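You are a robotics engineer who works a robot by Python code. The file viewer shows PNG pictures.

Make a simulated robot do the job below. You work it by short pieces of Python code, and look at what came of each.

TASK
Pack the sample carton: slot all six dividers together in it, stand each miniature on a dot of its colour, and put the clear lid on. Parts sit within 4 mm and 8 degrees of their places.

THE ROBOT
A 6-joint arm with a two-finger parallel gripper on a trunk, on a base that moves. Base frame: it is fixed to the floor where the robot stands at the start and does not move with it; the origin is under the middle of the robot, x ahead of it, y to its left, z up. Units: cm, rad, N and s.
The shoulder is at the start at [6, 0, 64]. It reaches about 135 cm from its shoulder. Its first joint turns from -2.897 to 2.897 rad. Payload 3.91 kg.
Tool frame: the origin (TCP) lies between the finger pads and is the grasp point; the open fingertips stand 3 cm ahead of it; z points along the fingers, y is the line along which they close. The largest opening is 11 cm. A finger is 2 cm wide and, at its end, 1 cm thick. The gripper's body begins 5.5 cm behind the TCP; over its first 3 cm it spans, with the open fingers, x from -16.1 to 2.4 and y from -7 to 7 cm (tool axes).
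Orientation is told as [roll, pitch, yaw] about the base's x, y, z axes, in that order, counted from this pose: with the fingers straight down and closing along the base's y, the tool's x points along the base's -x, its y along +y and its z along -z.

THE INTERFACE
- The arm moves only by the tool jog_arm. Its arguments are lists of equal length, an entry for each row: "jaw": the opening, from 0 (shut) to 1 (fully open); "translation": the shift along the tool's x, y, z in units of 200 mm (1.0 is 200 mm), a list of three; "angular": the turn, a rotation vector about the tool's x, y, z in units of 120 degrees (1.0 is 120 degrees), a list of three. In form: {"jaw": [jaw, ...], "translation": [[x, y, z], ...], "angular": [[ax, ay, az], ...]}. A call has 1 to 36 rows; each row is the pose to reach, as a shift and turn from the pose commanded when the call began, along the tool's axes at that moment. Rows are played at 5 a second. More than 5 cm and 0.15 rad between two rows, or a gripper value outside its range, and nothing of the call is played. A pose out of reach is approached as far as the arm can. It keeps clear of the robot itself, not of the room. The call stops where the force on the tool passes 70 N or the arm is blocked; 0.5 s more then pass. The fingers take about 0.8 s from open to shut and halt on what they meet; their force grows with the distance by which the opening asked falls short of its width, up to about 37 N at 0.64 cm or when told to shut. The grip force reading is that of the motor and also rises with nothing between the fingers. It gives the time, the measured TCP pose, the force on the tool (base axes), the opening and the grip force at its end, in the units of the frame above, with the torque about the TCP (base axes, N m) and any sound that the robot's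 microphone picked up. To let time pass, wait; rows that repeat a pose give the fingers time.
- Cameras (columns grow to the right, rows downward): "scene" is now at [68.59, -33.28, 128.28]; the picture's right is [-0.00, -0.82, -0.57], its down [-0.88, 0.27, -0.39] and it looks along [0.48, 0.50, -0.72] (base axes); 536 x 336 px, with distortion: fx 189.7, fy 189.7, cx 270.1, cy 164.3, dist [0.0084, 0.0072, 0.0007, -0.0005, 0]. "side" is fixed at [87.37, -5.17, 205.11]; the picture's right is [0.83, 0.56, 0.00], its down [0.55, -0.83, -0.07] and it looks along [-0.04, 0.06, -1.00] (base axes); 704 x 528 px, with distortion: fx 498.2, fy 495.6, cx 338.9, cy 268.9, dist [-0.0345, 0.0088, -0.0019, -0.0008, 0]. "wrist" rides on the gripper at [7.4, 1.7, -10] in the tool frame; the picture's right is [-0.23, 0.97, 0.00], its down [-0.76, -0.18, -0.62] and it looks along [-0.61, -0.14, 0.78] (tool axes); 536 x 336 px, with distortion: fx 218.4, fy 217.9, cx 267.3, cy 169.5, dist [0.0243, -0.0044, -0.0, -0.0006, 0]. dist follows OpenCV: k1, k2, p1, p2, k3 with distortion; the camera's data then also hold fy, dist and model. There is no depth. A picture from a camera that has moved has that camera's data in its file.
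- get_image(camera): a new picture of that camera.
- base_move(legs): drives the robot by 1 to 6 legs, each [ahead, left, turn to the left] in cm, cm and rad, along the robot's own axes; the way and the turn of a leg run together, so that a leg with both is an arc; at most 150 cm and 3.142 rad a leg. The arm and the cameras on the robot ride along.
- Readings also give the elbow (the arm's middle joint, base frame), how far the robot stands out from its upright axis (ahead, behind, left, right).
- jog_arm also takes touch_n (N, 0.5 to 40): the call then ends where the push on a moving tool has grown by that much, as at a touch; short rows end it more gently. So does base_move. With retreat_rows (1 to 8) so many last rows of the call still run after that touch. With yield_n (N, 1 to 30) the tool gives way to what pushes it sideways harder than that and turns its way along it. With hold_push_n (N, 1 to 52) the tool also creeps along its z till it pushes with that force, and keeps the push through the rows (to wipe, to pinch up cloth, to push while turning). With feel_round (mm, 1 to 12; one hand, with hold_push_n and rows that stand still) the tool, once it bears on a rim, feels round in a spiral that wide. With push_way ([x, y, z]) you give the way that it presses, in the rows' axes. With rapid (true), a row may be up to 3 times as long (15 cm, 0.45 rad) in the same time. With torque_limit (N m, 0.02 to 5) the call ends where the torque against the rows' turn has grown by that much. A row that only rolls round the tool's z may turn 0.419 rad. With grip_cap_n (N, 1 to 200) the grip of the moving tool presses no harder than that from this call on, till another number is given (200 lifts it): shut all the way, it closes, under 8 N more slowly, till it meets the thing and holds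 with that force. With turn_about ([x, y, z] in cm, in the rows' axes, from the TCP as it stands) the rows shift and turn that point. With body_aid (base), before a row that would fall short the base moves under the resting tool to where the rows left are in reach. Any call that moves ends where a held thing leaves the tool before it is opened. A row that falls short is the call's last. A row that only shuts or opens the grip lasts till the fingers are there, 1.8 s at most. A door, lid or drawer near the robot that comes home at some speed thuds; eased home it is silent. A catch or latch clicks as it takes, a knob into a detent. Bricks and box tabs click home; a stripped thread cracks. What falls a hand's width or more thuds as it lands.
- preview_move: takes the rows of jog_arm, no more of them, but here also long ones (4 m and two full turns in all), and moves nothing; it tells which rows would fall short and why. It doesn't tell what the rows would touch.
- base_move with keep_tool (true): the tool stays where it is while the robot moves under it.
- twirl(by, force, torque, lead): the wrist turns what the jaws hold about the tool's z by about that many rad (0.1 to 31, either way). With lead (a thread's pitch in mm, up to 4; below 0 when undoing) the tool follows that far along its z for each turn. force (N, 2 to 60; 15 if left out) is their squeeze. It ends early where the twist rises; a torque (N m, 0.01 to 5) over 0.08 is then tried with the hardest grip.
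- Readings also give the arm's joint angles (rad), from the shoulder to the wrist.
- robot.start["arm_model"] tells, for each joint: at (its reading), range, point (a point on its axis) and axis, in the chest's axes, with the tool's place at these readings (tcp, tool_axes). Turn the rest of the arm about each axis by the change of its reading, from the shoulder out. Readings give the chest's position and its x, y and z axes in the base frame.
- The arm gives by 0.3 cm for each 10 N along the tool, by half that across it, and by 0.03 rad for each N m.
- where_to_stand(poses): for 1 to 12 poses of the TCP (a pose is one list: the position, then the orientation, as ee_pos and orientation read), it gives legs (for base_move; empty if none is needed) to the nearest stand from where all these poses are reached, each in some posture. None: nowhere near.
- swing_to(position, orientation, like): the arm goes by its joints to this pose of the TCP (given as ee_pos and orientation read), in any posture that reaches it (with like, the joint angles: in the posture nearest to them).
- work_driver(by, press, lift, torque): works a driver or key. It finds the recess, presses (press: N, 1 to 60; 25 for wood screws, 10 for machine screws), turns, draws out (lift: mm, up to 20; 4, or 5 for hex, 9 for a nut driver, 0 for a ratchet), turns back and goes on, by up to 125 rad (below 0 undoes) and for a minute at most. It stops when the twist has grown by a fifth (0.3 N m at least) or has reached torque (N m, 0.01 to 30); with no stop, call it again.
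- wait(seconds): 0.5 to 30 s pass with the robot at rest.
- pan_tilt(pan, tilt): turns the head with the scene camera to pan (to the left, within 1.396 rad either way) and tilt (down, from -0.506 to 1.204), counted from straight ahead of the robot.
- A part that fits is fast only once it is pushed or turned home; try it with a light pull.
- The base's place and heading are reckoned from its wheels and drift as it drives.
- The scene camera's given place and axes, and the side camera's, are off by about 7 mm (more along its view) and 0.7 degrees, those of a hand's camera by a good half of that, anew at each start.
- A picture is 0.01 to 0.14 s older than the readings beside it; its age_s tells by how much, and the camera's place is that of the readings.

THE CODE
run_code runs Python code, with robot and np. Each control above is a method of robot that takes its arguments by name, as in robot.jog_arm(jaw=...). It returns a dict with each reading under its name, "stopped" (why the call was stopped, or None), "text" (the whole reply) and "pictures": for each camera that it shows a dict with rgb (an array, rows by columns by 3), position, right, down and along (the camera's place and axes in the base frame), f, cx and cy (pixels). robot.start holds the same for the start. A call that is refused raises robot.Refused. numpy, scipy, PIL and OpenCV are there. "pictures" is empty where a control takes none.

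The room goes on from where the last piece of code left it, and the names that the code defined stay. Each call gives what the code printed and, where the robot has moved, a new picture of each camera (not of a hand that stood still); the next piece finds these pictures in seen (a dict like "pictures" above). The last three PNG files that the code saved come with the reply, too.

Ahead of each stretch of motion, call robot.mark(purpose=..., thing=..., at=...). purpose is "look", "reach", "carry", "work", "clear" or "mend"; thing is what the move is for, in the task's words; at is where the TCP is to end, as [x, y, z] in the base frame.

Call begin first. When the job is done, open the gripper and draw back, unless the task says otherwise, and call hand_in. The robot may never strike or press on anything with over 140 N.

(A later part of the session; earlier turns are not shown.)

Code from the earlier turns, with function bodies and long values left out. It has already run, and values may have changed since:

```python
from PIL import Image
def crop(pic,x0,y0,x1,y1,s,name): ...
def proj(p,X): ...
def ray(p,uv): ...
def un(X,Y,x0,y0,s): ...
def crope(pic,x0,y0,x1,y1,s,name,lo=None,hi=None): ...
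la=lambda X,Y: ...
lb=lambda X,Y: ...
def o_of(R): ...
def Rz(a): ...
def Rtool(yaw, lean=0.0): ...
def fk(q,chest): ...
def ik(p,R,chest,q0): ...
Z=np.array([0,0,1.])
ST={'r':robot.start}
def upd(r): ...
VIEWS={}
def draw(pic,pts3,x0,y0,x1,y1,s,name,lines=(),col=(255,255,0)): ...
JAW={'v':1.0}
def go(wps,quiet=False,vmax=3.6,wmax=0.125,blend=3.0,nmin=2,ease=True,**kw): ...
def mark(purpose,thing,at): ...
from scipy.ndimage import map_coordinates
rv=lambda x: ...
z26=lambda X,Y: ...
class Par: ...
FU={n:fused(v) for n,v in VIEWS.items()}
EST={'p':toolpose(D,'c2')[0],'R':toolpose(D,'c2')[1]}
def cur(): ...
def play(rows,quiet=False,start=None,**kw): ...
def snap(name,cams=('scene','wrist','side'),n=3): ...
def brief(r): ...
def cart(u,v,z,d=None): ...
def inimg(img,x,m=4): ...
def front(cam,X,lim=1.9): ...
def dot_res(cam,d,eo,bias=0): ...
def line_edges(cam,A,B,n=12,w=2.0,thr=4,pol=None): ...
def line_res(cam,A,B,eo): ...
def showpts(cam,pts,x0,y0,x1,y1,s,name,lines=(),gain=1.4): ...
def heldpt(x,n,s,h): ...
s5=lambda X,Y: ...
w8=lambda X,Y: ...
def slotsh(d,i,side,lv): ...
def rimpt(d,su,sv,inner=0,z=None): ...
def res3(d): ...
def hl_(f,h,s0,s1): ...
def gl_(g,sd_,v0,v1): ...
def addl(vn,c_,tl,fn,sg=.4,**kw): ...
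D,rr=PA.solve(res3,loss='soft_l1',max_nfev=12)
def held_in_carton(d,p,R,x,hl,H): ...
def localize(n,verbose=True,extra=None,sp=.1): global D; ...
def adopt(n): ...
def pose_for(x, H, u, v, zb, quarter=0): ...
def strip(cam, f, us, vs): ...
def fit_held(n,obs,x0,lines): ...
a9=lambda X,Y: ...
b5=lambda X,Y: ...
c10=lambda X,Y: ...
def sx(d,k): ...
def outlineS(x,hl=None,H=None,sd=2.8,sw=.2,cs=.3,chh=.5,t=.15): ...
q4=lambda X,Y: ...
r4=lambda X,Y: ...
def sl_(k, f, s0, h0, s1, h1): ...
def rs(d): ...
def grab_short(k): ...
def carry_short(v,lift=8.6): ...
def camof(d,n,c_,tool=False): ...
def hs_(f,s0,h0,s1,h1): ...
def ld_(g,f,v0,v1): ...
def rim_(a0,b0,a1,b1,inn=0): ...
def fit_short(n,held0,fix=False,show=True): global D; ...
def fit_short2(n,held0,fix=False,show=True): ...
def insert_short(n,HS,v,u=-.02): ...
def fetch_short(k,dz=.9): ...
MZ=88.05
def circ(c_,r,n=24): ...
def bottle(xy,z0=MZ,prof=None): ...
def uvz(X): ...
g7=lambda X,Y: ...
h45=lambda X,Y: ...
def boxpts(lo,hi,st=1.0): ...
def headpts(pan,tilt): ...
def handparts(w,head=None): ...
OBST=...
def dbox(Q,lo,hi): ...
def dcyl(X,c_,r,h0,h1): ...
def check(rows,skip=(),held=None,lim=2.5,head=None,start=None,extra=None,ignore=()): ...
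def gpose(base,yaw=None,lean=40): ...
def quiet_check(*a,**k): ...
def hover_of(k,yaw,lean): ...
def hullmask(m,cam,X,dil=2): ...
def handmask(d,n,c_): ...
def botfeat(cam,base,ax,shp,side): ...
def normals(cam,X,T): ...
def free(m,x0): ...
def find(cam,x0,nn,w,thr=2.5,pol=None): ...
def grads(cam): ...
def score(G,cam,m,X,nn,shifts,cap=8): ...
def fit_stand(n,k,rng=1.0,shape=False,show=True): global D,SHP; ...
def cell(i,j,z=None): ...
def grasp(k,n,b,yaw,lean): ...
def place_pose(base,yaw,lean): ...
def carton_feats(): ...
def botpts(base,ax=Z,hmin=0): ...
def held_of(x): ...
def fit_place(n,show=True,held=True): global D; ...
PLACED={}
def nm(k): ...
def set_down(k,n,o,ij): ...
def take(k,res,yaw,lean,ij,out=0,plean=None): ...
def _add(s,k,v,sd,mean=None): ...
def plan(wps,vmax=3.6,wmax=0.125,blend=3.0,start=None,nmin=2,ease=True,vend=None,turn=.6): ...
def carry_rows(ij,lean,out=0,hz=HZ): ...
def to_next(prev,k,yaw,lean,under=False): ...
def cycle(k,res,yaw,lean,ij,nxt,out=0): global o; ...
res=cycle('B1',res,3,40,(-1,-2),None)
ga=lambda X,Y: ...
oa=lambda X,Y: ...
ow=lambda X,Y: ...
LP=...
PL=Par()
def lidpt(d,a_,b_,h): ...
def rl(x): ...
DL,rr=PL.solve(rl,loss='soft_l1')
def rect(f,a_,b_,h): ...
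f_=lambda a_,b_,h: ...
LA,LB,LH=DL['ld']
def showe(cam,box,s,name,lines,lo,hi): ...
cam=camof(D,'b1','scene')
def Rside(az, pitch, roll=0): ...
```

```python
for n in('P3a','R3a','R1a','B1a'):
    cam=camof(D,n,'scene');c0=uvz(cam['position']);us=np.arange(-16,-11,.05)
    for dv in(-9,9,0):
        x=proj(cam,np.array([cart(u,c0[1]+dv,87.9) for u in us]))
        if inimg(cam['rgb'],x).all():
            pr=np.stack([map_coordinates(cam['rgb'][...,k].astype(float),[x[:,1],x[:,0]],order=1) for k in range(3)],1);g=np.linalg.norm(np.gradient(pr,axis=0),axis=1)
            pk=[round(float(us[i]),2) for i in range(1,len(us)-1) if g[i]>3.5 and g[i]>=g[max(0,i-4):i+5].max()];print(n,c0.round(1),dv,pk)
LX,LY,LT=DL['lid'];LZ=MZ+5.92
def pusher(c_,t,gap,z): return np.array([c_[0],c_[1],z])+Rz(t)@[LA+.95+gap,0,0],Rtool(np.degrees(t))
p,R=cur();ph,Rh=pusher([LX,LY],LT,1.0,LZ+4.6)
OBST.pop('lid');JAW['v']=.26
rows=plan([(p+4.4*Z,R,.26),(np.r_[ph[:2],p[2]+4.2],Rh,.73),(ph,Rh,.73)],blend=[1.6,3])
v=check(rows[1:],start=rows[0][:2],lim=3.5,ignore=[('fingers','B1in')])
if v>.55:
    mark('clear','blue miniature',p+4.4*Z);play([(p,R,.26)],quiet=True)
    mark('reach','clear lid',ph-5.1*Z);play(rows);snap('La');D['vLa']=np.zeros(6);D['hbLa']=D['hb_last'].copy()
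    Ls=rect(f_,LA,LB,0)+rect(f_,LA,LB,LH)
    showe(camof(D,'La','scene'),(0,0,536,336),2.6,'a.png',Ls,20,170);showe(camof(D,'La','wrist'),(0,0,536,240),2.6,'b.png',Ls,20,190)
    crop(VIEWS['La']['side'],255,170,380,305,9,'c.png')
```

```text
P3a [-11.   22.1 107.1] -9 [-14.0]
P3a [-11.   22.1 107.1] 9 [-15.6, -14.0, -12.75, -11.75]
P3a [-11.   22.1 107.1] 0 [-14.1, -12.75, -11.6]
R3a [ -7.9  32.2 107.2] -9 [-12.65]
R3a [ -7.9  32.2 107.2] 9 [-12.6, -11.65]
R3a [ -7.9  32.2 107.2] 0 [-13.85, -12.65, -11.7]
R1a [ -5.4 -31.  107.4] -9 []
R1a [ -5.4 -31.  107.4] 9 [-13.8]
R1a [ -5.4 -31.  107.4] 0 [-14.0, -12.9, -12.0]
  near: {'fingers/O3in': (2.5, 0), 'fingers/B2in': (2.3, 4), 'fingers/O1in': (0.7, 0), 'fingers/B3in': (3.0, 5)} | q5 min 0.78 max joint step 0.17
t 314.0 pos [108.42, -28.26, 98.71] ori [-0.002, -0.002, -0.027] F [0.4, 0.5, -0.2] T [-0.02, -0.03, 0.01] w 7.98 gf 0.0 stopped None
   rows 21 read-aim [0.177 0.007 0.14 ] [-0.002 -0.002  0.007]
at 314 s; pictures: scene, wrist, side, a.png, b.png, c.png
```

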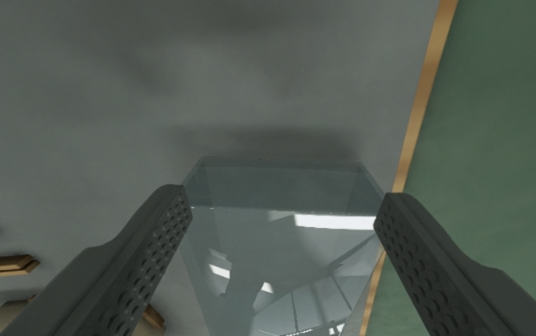

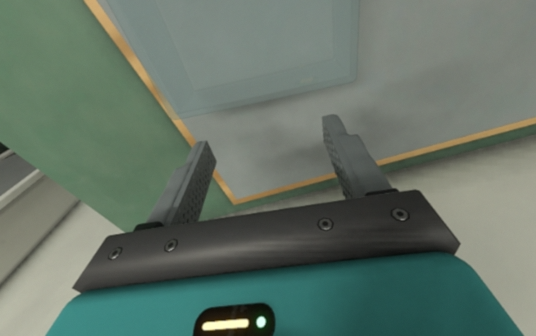

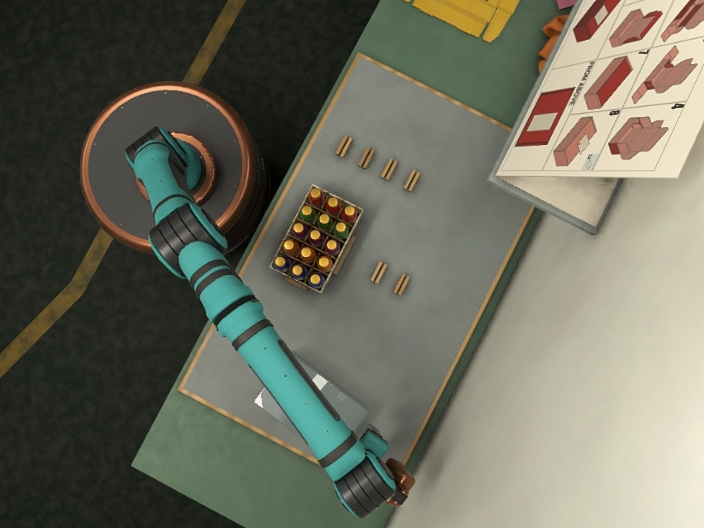

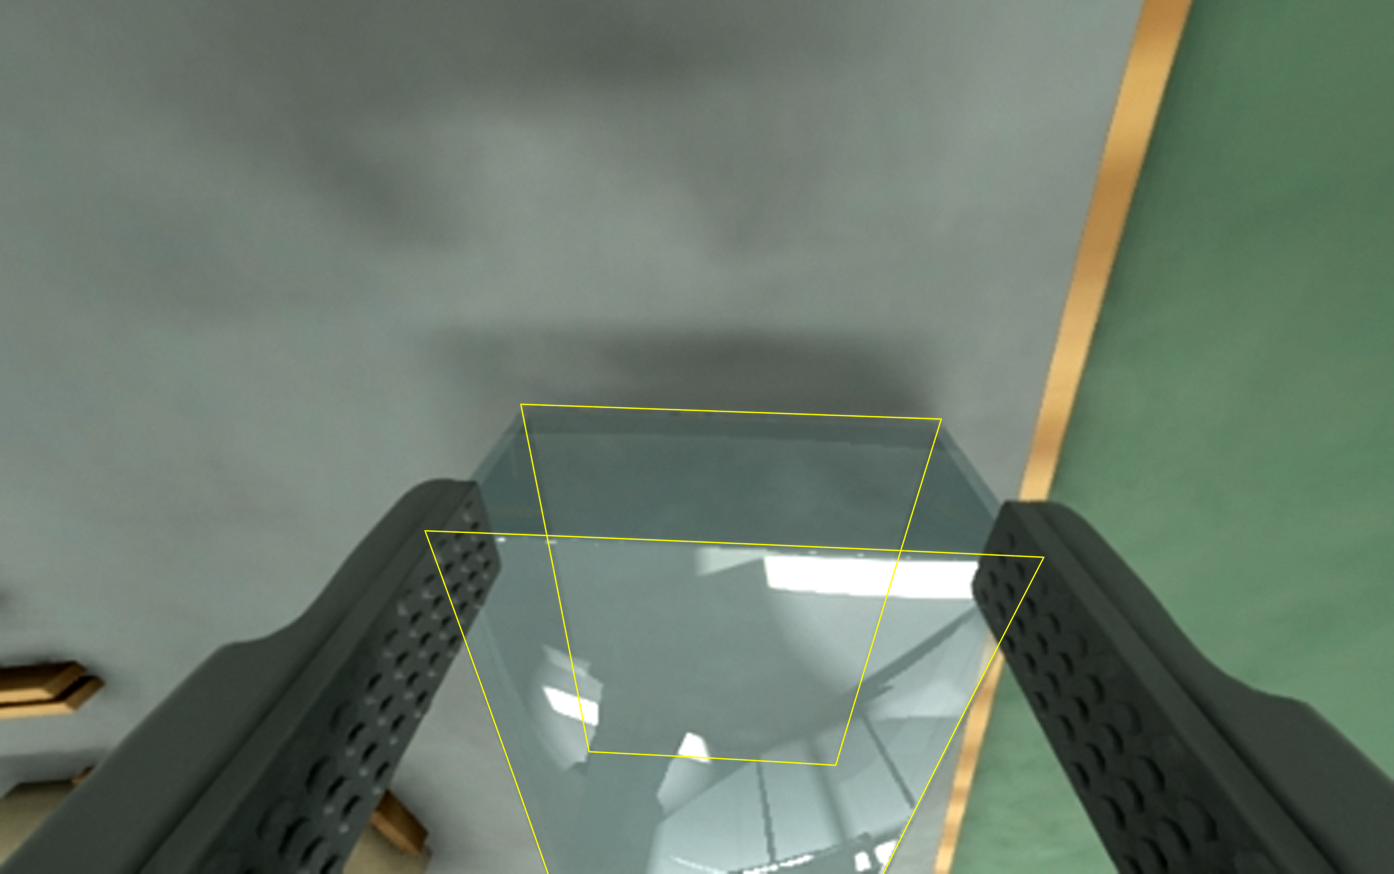

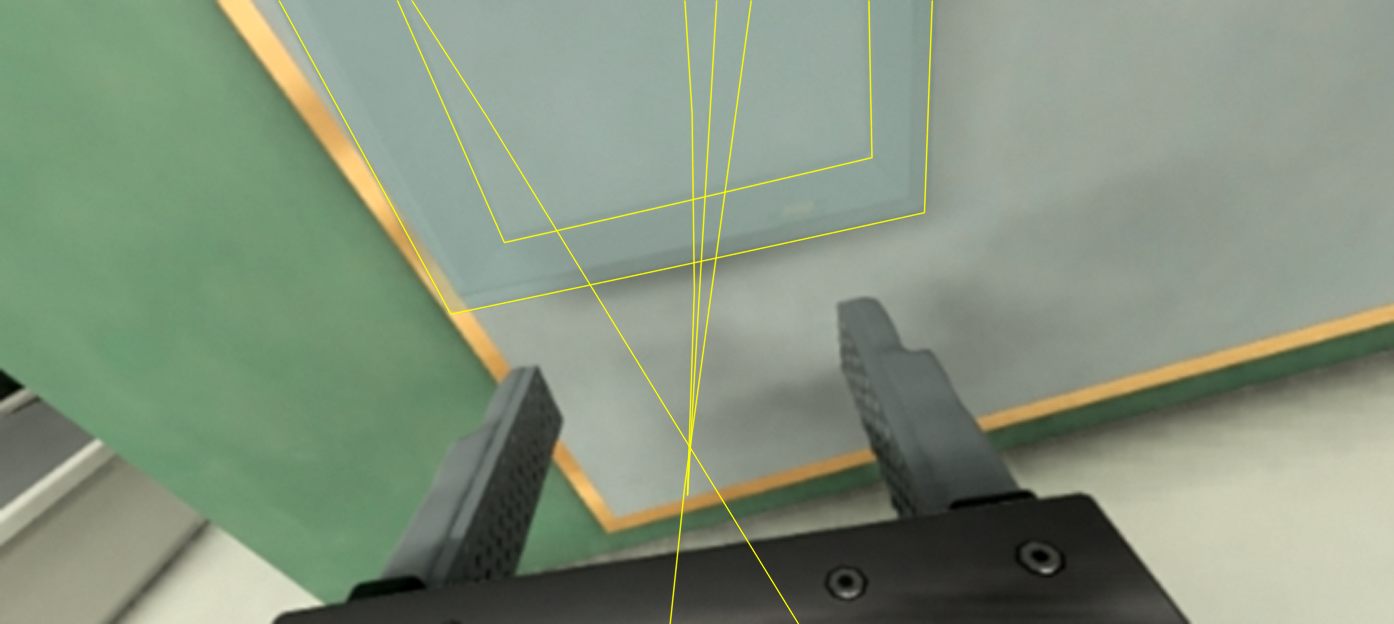

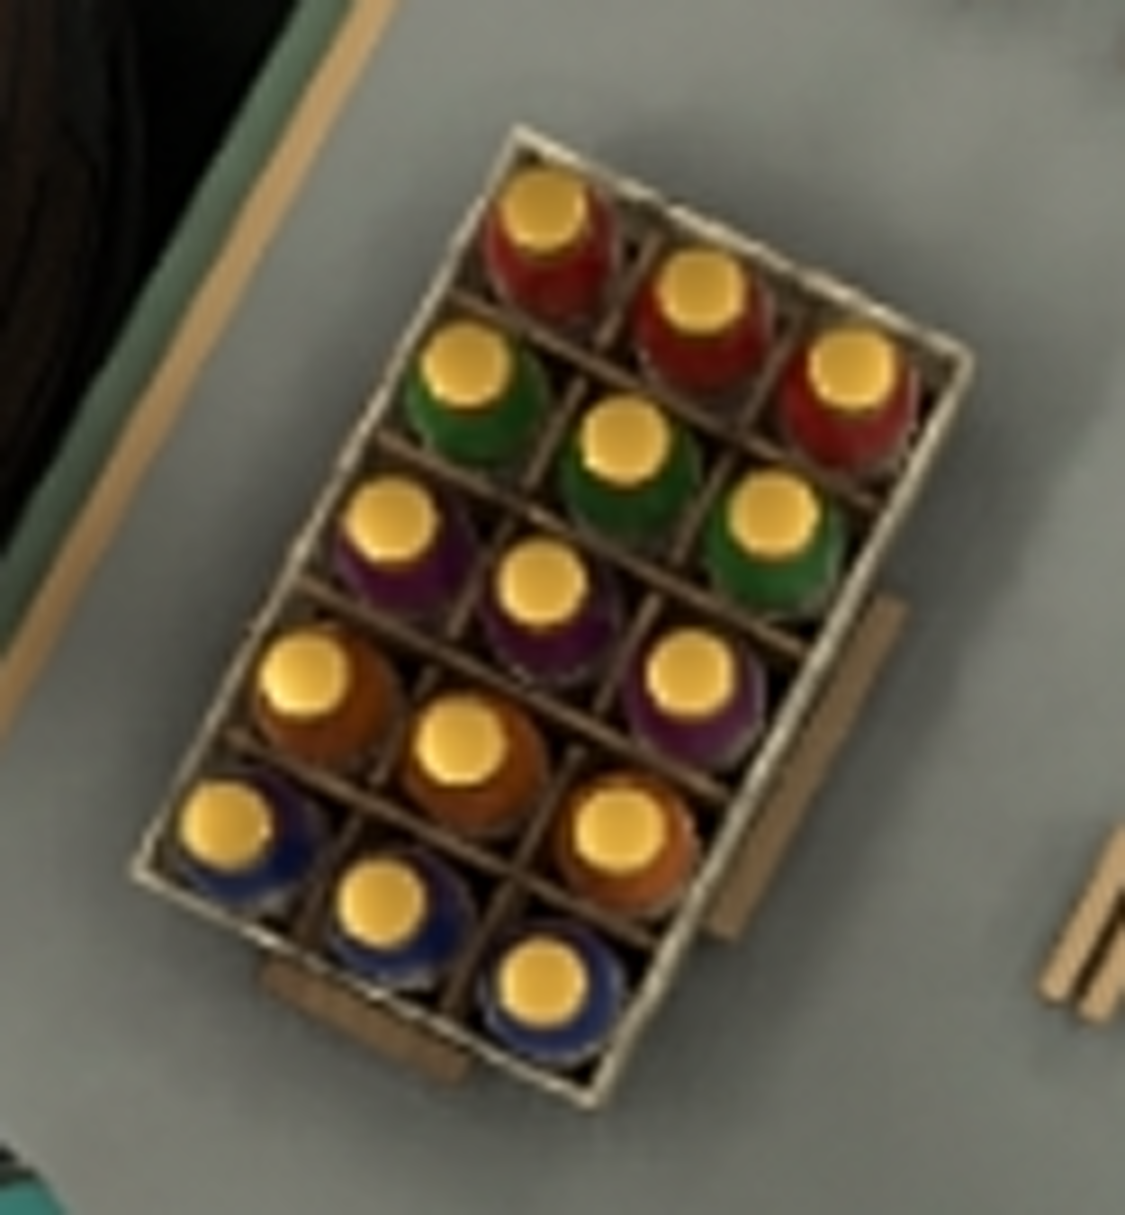

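```python
T1=np.radians(17)
def arc(s,f):
    t=LT+(T1-LT)*f;k=(T1-LT)/s
    return np.array([LX-(np.sin(t)-np.sin(LT))/k,LY+(np.cos(t)-np.cos(LT))/k]),t
from scipy.optimize import brentq
sl=brentq(lambda s:uvz(np.r_[arc(s,1)[0],0]+Rz(T1)@[-LA,0,0])[0]+15.9,10,30);cE,_=arc(sl,1);print(sl,cE,uvz(np.r_[cE,0]+Rz(T1)@[-LA,0,0]))
p,R=cur();EST.update(p=(p+FU['La'][0])/2,R=FU['La'][1]);zP=LZ-.4
p0,Rp=pusher([LX,LY],LT,.7,zP)
go([(p0+[.2,0,1.5],Rp),(p0,Rp)],vmax=2,blend=1,quiet=True)
rows=[(*pusher([LX,LY],LT,g,zP),.73) for g in(.35,0)]+[(*pusher(*arc(sl,f),0,zP),.73) for f in np.linspace(0,1,31)[1:]]
check(rows[::4],lim=3)
mark('work','clear lid',rows[-1][0]);play(rows,touch_n=12);snap('Lb')
```

```text
21.61594382730421 [ 74.117 -30.653] [-15.9   -35.871   0.   ]
  near: {'fingers/table': (2.5, 0)} | q5 min 1.37 max joint step 0.09
t 325.0 pos [85.48, -27.1, 93.54] ori [-0.002, 0.004, 0.296] F [-0.1, -0.5, 1.5] T [-0.01, 0.02, 0.03] w 7.98 gf 0.0 stopped None
   rows 32 read-aim [ 0.078  0.103 -0.03 ] [-0.003  0.003 -0.001]
at 325 s; pictures: scene, wrist, side
```

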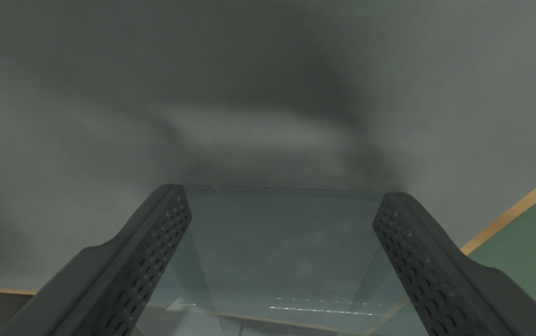

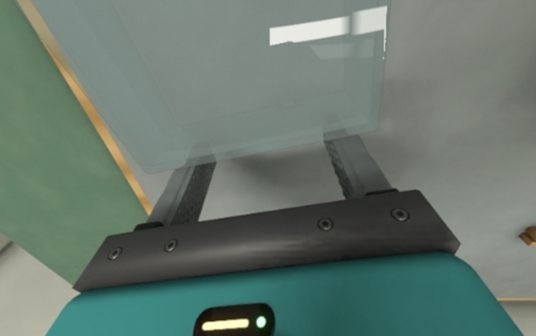

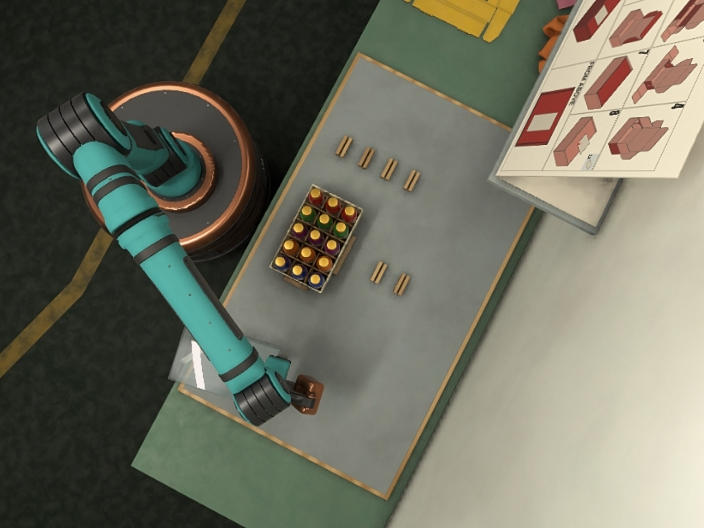

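```python
D['vLb']=np.zeros(6);D['hbLb']=D['hb_last'].copy()
L2={'lid':np.r_[cE,T1]};g_=lambda a_,b_,h:lidpt(L2,a_,b_,h)
cam=camof(D,'Lb','wrist');print('cam in lid',Rz(T1).T@(cam['position']-g_(0,0,LH)))
def prof3(cam,P,ts,ss,ch=None):
    x=proj(cam,np.array([[P(t,s) for t in ts] for s in ss]).reshape(-1,3));img=cam['rgb'].astype(float)
    return np.stack([map_coordinates(img[...,k],[x[:,1],x[:,0]],order=3).reshape(len(ss),len(ts)).mean(0) for k in range(3)],1)
import matplotlib
```

```text
cam in lid [ 4.072  2.147 10.228]
Traceback (most recent call last):
  File "code61", line 8, in <module>
    import matplotlib
ModuleNotFoundError: No module named 'matplotlib'
at 325 s; pictures: none, as the robot has not moved
```

```python
def prof3(cam,P,ts,ss):
    x=proj(cam,np.array([[P(t,s) for t in ts] for s in ss]).reshape(-1,3));img=cam['rgb'].astype(float)
    return np.stack([map_coordinates(img[...,k],[x[:,1],x[:,0]],order=3).reshape(len(ss),len(ts)).mean(0) for k in range(3)],1)
def peaks(ts,pr,thr=.25):
    g=np.linalg.norm(np.gradient(pr,axis=0),axis=1);return [(round(float(ts[i]),3),round(float(g[i]),1)) for i in range(1,len(ts)-1) if g[i]>thr and g[i]>=g[max(0,i-5):i+6].max()]
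ts=np.arange(-1.4,.6,.015)
for n,ff in(('Lb',g_),('La',f_)):
    cam=camof(D,n,'wrist');o_=Rz(T1 if n=='Lb' else LT).T@(cam['position']-ff(0,0,LH));print(n,'cam',o_)
    print(' left ',peaks(ts,prof3(cam,lambda t,s:ff(s,LB+t,LH),ts,np.linspace(7.5,10,30))))
    print(' right',peaks(ts,prof3(cam,lambda t,s:ff(s,-LB-t,LH),ts,np.linspace(6,9,30))))
    print(' far  ',peaks(ts,prof3(cam,lambda t,s:ff(LA+t,s,LH),ts,np.linspace(-2.5,2.5,30))))
    print(' left foot',peaks(ts,prof3(cam,lambda t,s:ff(s,LB+t,0),ts,np.linspace(6,9,30)),.15),' right foot',peaks(ts,prof3(cam,lambda t,s:ff(s,-LB-t,0),ts,np.linspace(6,9,30)),.15))
showe(camof(D,'Lb','wrist'),(120,40,400,200),5,'a.png',[],70,150)
showe(camof(D,'Lb','side'),(150,310,310,420),8,'b.png',rect(g_,LA,LB,LH),10,190)
```

```text
Lb cam [ 4.072  2.147 10.228]
 left  [(-0.77, 1.6), (-0.35, 2.3)]
 right [(-0.26, 0.7), (0.355, 3.6)]
 far   [(-0.98, 0.8), (-0.65, 1.2), (-0.125, 2.4), (0.13, 0.9)]
 left foot [(-0.515, 1.7), (-0.23, 1.7), (0.01, 1.5), (0.265, 1.2), (0.415, 1.3)]  right foot [(-0.095, 0.2), (0.13, 0.7), (0.28, 0.5)]
La cam [ 4.97   2.053 15.359]
 left  [(-1.19, 0.3), (-0.41, 1.3), (0.1, 2.1), (0.4, 0.4), (0.55, 0.3)]
 right [(-0.665, 0.6), (-0.5, 0.4), (0.085, 4.4)]
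 far   [(-0.485, 1.9), (-0.065, 2.2), (0.475, 1.2)]
 left foot [(-1.265, 3.7), (-0.8, 3.6), (-0.365, 3.7), (-0.17, 0.8), (-0.005, 0.3), (0.1, 3.7), (0.55, 3.5)]  right foot [(-0.365, 0.2), (-0.185, 0.9), (-0.005, 0.2)]
at 325 s; pictures: a.png, b.png
```

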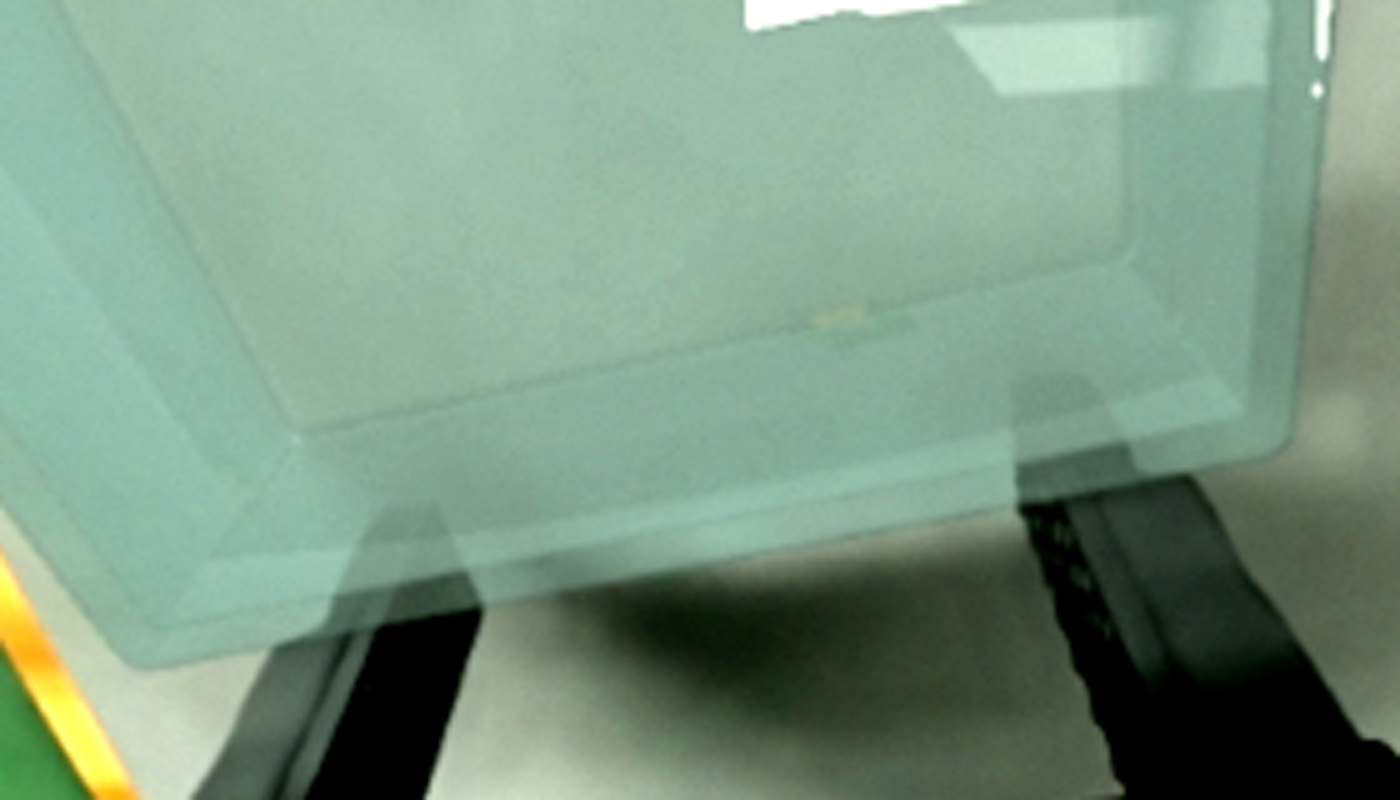

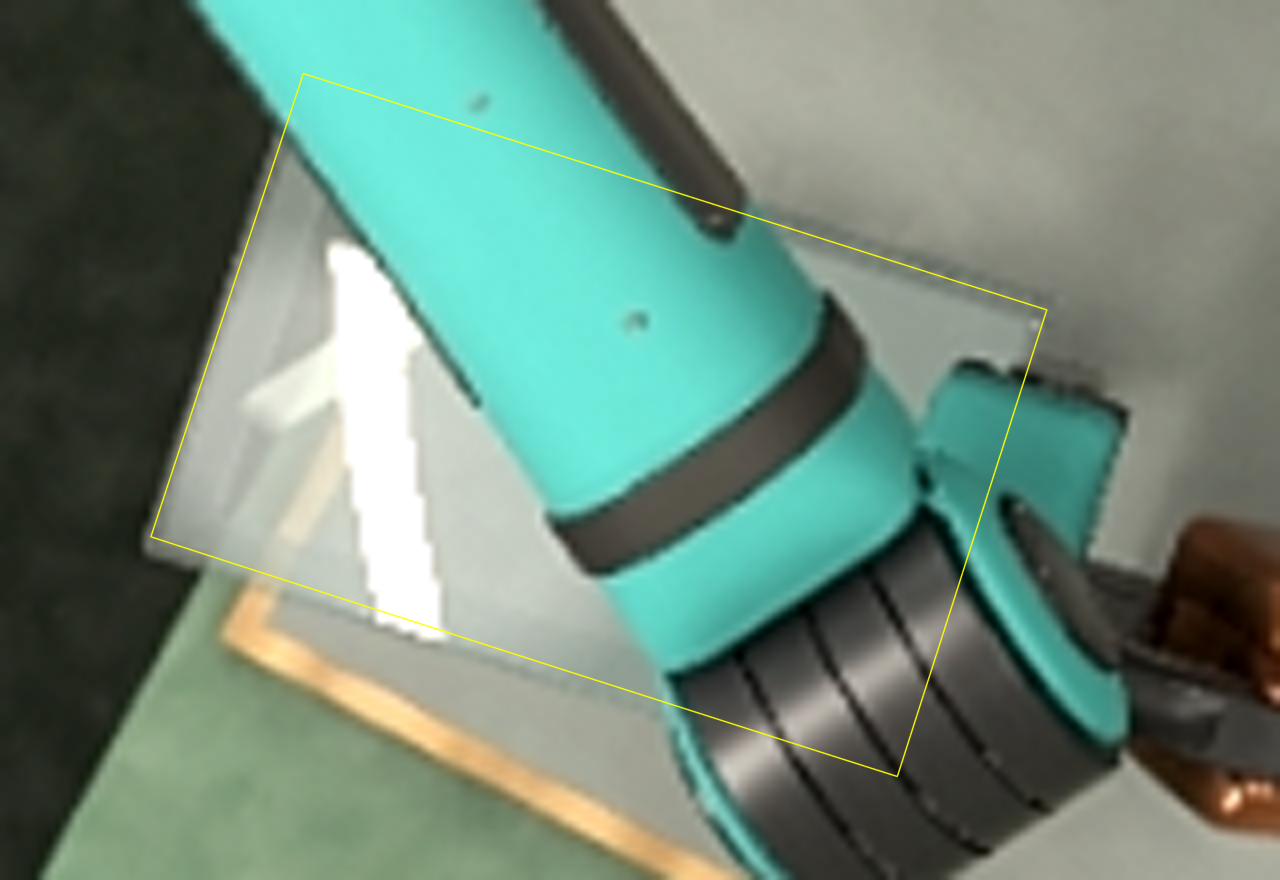

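```python
L2['lid']=np.r_[(np.r_[cE,0]+Rz(T1)@[-.12,-.35,0])[:2],T1]
p,R=cur();mark('clear','clear lid',p+[.8,.2,8.5])
go([(p+Rz(T1)@[.7,0,1.2],R),(p+Rz(T1)@[.7,0,8.5],R)],blend=.6,quiet=True)
Rg=Rside(17,3);tipg=g_(-LA+.8,0,2.95);pgrip=tipg-2.9*Rg[:,2]
mark('reach','clear lid',pgrip)
p,R=cur();xy0=np.array(ST['r']['robot x, y, heading'])
r=upd(robot.base_move(legs=[[-20,-30,0]]));print(r['text'])
snap('m1');EST.update(p=FU['m1'][0],R=FU['m1'][1])
```

```text
t: 329.2
ee_pos: [66.38, -56.21, 102.21]
orientation: [-0.002, 0.003, 0.308]
force: [-0.4, 0.8, -0.1]
ft_torque: [0.04, 0.05, 0.0]
gripper_width: 7.98
grasp_force: 0.1
joint angles: [0.386, 0.195, 0.0, 1.426, -0.003, 1.517, -0.681]
elbow: [14.9, -35.96, 121.29]
robot x, y, heading: [-6.32, -30.17, 0.011]
stands out: [83.6, 30.5, 30.5, 32.9]
chest position: [0.23, -30.02, 63.96]
chest axes: [[0.9999, 0.0103, -0.0037], [-0.0103, 0.9999, 0.0012], [0.0037, -0.0012, 1.0]]
head pan, tilt: [0.035, 0.541]
at 329 s; pictures: scene, wrist, side
```

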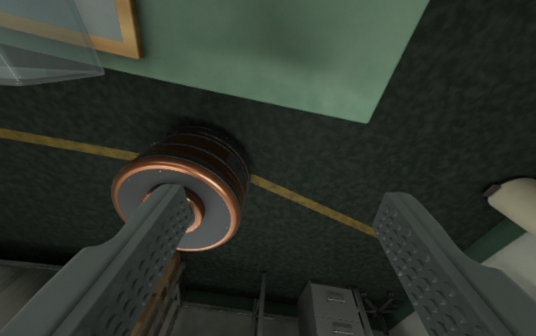

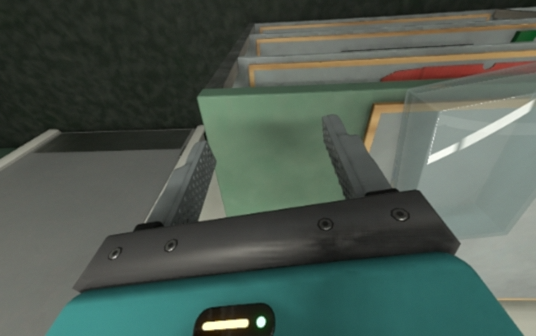

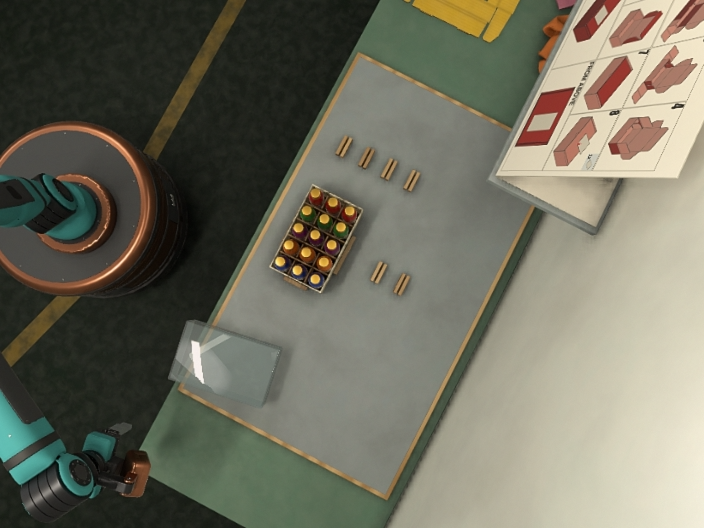

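```python
import inspect
v=VIEWS['m1']
crop(v['scene'],0,0,536,336,2,'a.png');crop(v['wrist'],0,0,536,336,2,'b.png');crop(v['side'],0,0,704,528,1.5,'c.png')
print(OBST, D.keys())
```

```text
{'shelf': ([23.9, 20.2, 119.3], [45, 100, 160]), 'sbracket': ([29, 29, 115.5], [45, 38, 120]), 'wall': ([44.3, -200, 0], [90, 200, 250]), 'table': ([-14.3, -66.3, 0], [45, 150, 88.05]), 'carton': ([-6.4, -10.45, 88], [6.4, 10.45, 95.05])} dict_keys(['wrist', 'head', 'side', 'base', 'vstart', 'vb1', 'vc1', 'vc2', 'carton', 'pitch', 'capz', 'tip', 'R1', 'O1', 'B1', 'B2', 'G1', 'B3', 'O2', 'O3', 'G2', 'G3', 'P1', 'R2', 'P2', 'R3', 'P3', 'L1', 'L2', 'dim', 'rd', 'vg1', 'vh1', 'held', 'slot', 'rim', 'groove', 'bias', 'vh2', 'vh3', 'vg2a', 'vh4', 'vh5', 'vh6', 'vs4a', 'vs4b', 'hbs4b', 'hb_last', 'vs4c', 'hbs4c', 'vs3b', 'hbs3b', 'vs2b', 'hbs2b', 'vs1a', 'hbs1a', 'vs1b', 'hbs1b', 'vb0', 'vR2a', 'hbR2a', 'vR2b', 'hbR2b', 'vP1a', 'hbP1a', 'vP1b', 'hbP1b', 'vG3a', 'hbG3a', 'vG3b', 'hbG3b', 'vG2a', 'hbG2a', 'vG2b', 'hbG2b', 'vO2a', 'hbO2a', 'vO2b', 'hbO2b', 'vB3a', 'hbB3a', 'vB3b', 'hbB3b', 'vO3a', 'hbO3a', 'vO3b', 'hbO3b', 'vB2a', 'hbB2a', 'vB2b', 'hbB2b', 'vR1a', 'hbR1a', 'vR1b', 'hbR1b', 'vP2a', 'hbP2a', 'vP2b', 'hbP2b', 'vR3a', 'hbR3a', 'vR3b', 'hbR3b', 'vP3a', 'hbP3a', 'vP3b', 'hbP3b', 'vG1a', 'hbG1a', 'vG1b', 'hbG1b', 'vO1a', 'hbO1a', 'vO1b', 'hbO1b', 'vB1a', 'hbB1a', 'vB1b', 'hbB1b', 'vLa', 'hbLa', 'vLb', 'hbLb'])
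at 329 s; pictures: a.png, b.png, c.png
```

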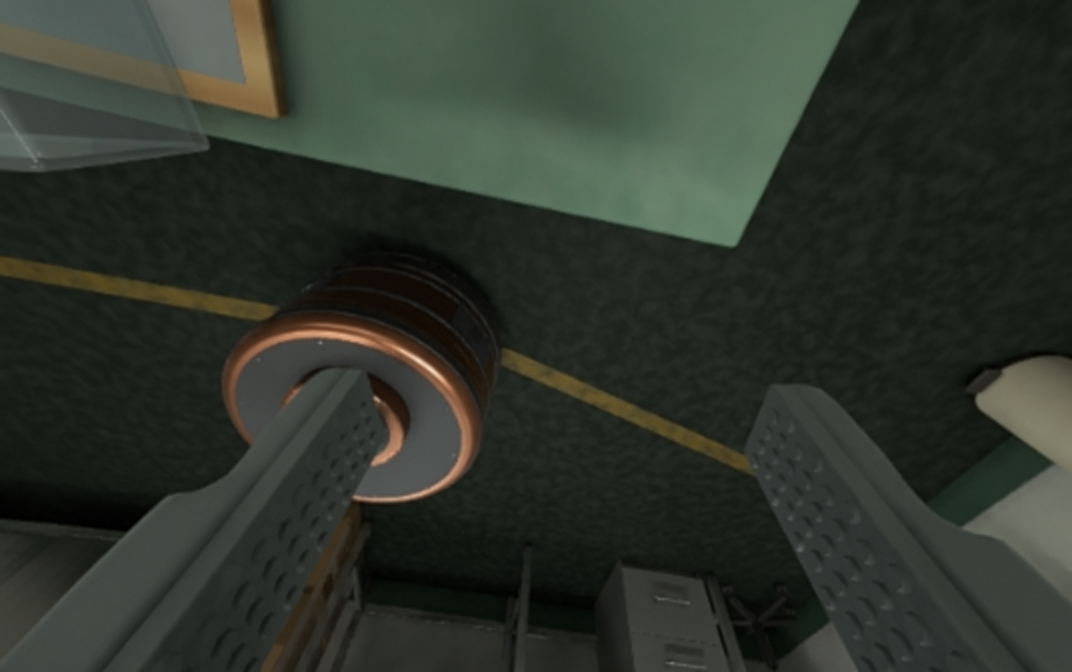

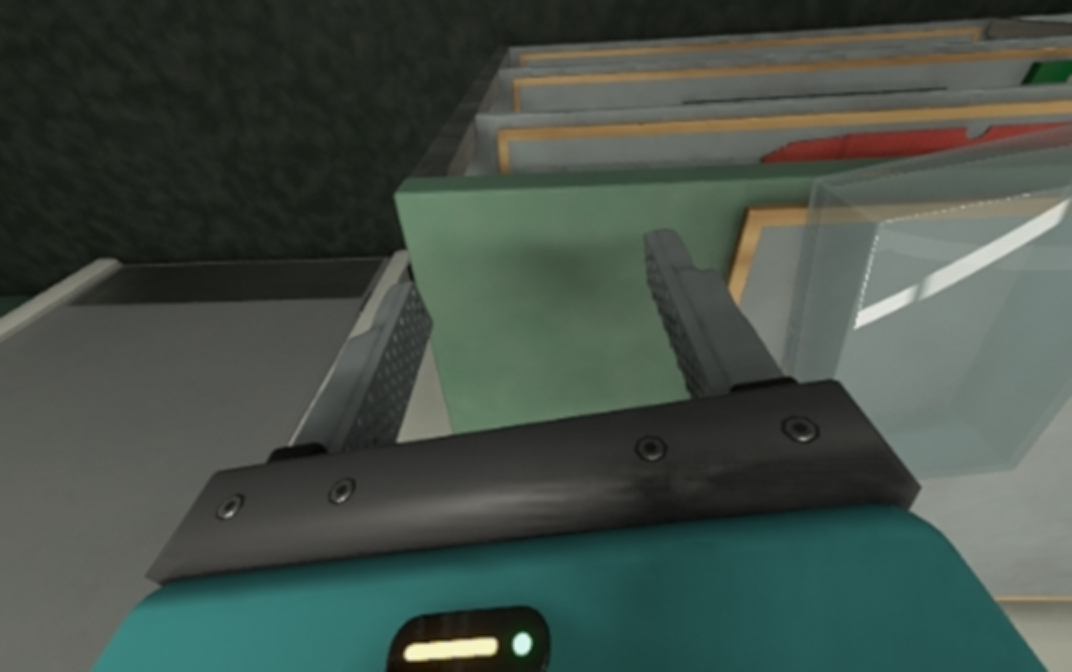

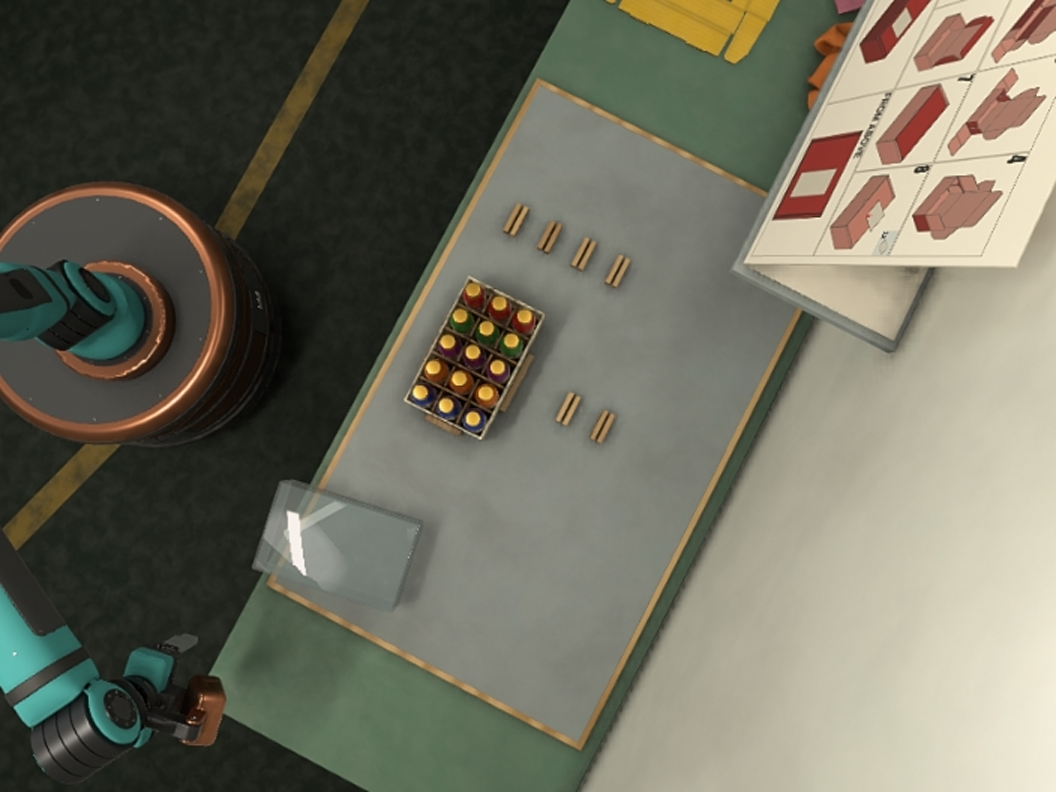

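```python
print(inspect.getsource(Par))
n='m1';D['v'+n]=np.zeros(6);D['hb'+n]=D['hb_last'].copy()
print(L2,LA,LB,LH,MZ,T1,pgrip,tipg)
lid_lines=lambda f:rect(f,LA,LB,0)+rect(f,LA,LB,LH)+[(f(a*LA,b*LB,0),f(a*LA,b*LB,LH)) for a in(1,-1) for b in(1,-1)]
ml=[(cart(-12.6,-45.9,MZ),cart(-12.7,0,MZ)),(cart(-12.6,-45.9,MZ),cart(20,-45.9,MZ)),(cart(-14,-66.3,MZ-.3),cart(-14,0,MZ-.3)),(cart(-14,-66.3,MZ-.3),cart(20,-66.3,MZ-.3))]
draw(camof(D,n,'scene'),[],0,0,536,200,2.6,'a.png',lid_lines(g_)+ml)
draw(camof(D,n,'wrist'),[],170,40,536,300,3.4,'b.png',lid_lines(g_)+ml)
draw(camof(D,n,'side'),[],0,290,320,528,4,'c.png',lid_lines(g_)+ml)
```

```text
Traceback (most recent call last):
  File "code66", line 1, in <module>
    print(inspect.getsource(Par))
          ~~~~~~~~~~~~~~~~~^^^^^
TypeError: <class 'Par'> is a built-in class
at 329 s; pictures: none, as the robot has not moved
```

```python
n='m1';D['v'+n]=np.zeros(6);D['hb'+n]=D['hb_last'].copy()
print(L2,LA,LB,LH,MZ,T1,pgrip,tipg)
lid_lines=lambda f:rect(f,LA,LB,0)+rect(f,LA,LB,LH)+[(f(a*LA,b*LB,0),f(a*LA,b*LB,LH)) for a in(1,-1) for b in(1,-1)]
ml=[(cart(-12.6,-45.9,MZ),cart(-12.7,0,MZ)),(cart(-12.6,-45.9,MZ),cart(20,-45.9,MZ)),(cart(-14,-66.3,MZ-.3),cart(-14,0,MZ-.3)),(cart(-14,-66.3,MZ-.3),cart(20,-66.3,MZ-.3))]
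draw(camof(D,n,'scene'),[],0,0,536,200,2.6,'a.png',lid_lines(g_)+ml)
draw(camof(D,n,'wrist'),[],170,40,536,300,3.4,'b.png',lid_lines(g_)+ml)
draw(camof(D,n,'side'),[],0,290,320,528,4,'c.png',lid_lines(g_)+ml)
```

```text
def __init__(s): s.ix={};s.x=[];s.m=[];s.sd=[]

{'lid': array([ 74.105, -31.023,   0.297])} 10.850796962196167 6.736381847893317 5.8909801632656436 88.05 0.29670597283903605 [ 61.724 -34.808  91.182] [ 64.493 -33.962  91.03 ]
at 329 s; pictures: a.png, b.png, c.png
```

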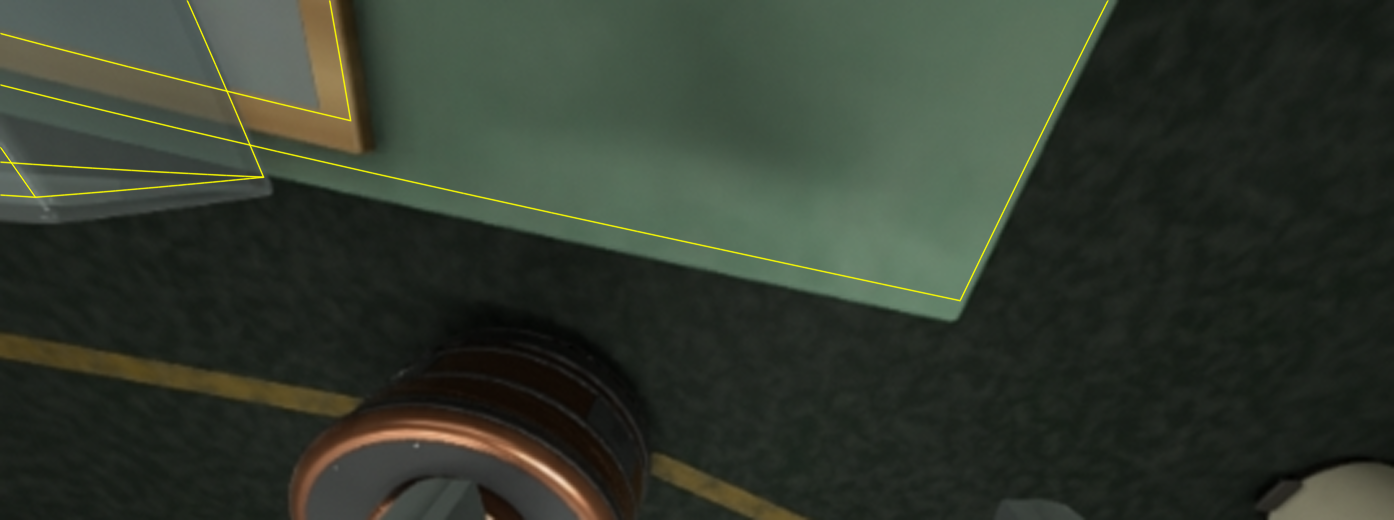

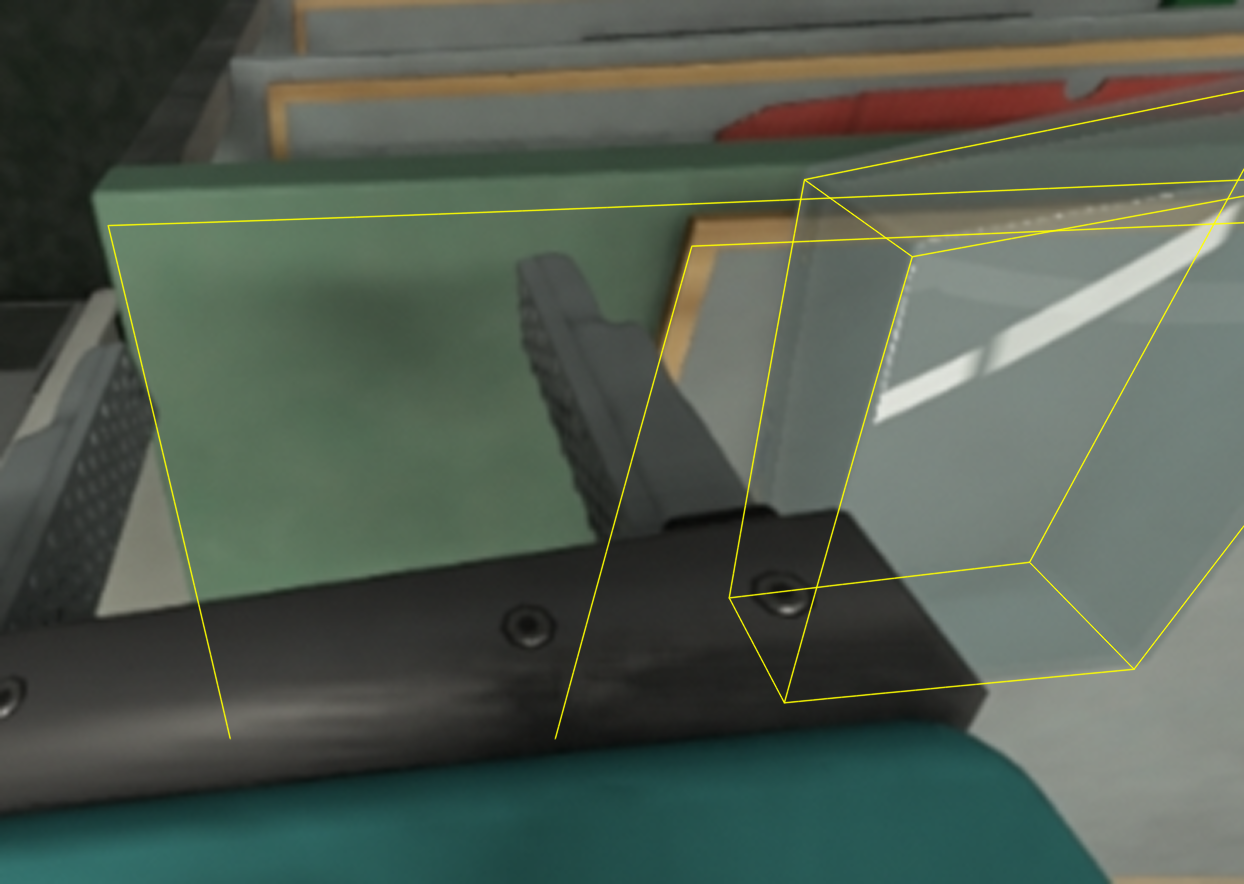

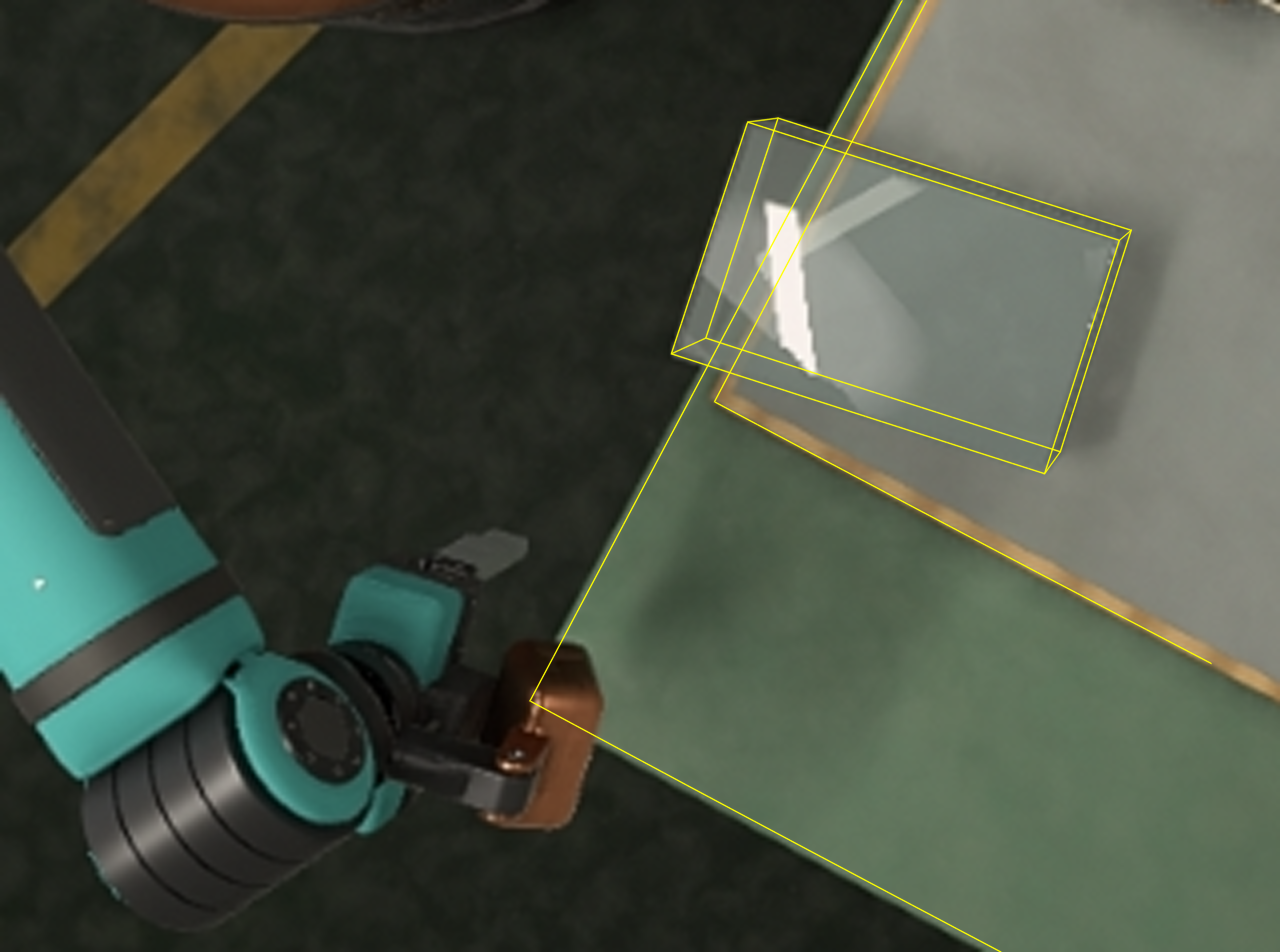

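```python
for n in ('La','Lb'):
    print(n,FU[n][0],o_of(FU[n][1]),list(VIEWS[n].keys()))
ims=[]
for n in ('La','Lb'):
    ims.append(np.hstack([draw(camof(D,n,c_),[],0,0,536,336,1.4,None,ml) for c_ in('scene','wrist')]))
Image.fromarray(np.vstack(ims)).save('a.png')
sc=camof(D,'m1','side')
for nm,P,ts in [('matfront',lambda t,s:cart(t,s,MZ),np.arange(-16,-10,.05)),]:
    for v0 in (-20,-10,20,30):
        pr=prof3(sc,P,ts,np.linspace(v0-3,v0+3,12));print(nm,v0,peaks(ts,pr,.5))
pr=prof3(sc,lambda t,s:cart(t,s,MZ),np.arange(-16,-10,.05),np.linspace(-58,-48,12));print('front -53',peaks(np.arange(-16,-10,.05),pr,.5))
for u0 in(-6,5,15,30):
    ts=np.arange(-48,-43,.05);pr=prof3(sc,lambda t,s:cart(s,t,MZ),ts,np.linspace(u0-3,u0+3,12));print('mat right',u0,peaks(ts,pr,.5))
for u0 in(-4,3):
    ts=np.arange(-69,-63,.05);pr=prof3(sc,lambda t,s:cart(s,t,MZ),ts,np.linspace(u0-3,u0+3,12));print('table right',u0,peaks(ts,pr,.5))
```

```text
La [108.334 -28.208  98.716] [-0.003 -0.001 -0.028] ['p', 'R', 'w', 'head', 'q', 'est', 'scene', 'wrist', 'side']
Lb [ 85.486 -27.054  93.543] [-0.002  0.004  0.297] ['p', 'R', 'w', 'head', 'q', 'est', 'scene', 'wrist', 'side']
matfront -20 [(-14.2, 23.1), (-12.9, 18.2), (-12.05, 4.5)]
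matfront -10 [(-14.2, 21.4), (-12.9, 19.8), (-12.0, 5.8)]
matfront 20 [(-14.2, 20.1), (-12.9, 16.8), (-11.95, 6.8)]
matfront 30 [(-14.2, 19.8), (-12.9, 13.9), (-11.95, 5.5)]
front -53 [(-14.25, 18.0), (-11.05, 1.0)]
mat right -6 [(-47.5, 0.6), (-45.95, 17.4), (-45.05, 6.5)]
mat right 5 [(-47.55, 0.7), (-45.95, 17.8), (-45.1, 7.2)]
mat right 15 [(-47.6, 0.6), (-46.0, 17.7), (-45.1, 7.4)]
mat right 30 [(-47.65, 0.7), (-46.05, 17.5), (-45.15, 5.3)]
table right -4 [(-66.5, 19.9)]
table right 3 [(-66.55, 21.9)]
at 329 s; pictures: a.png
```

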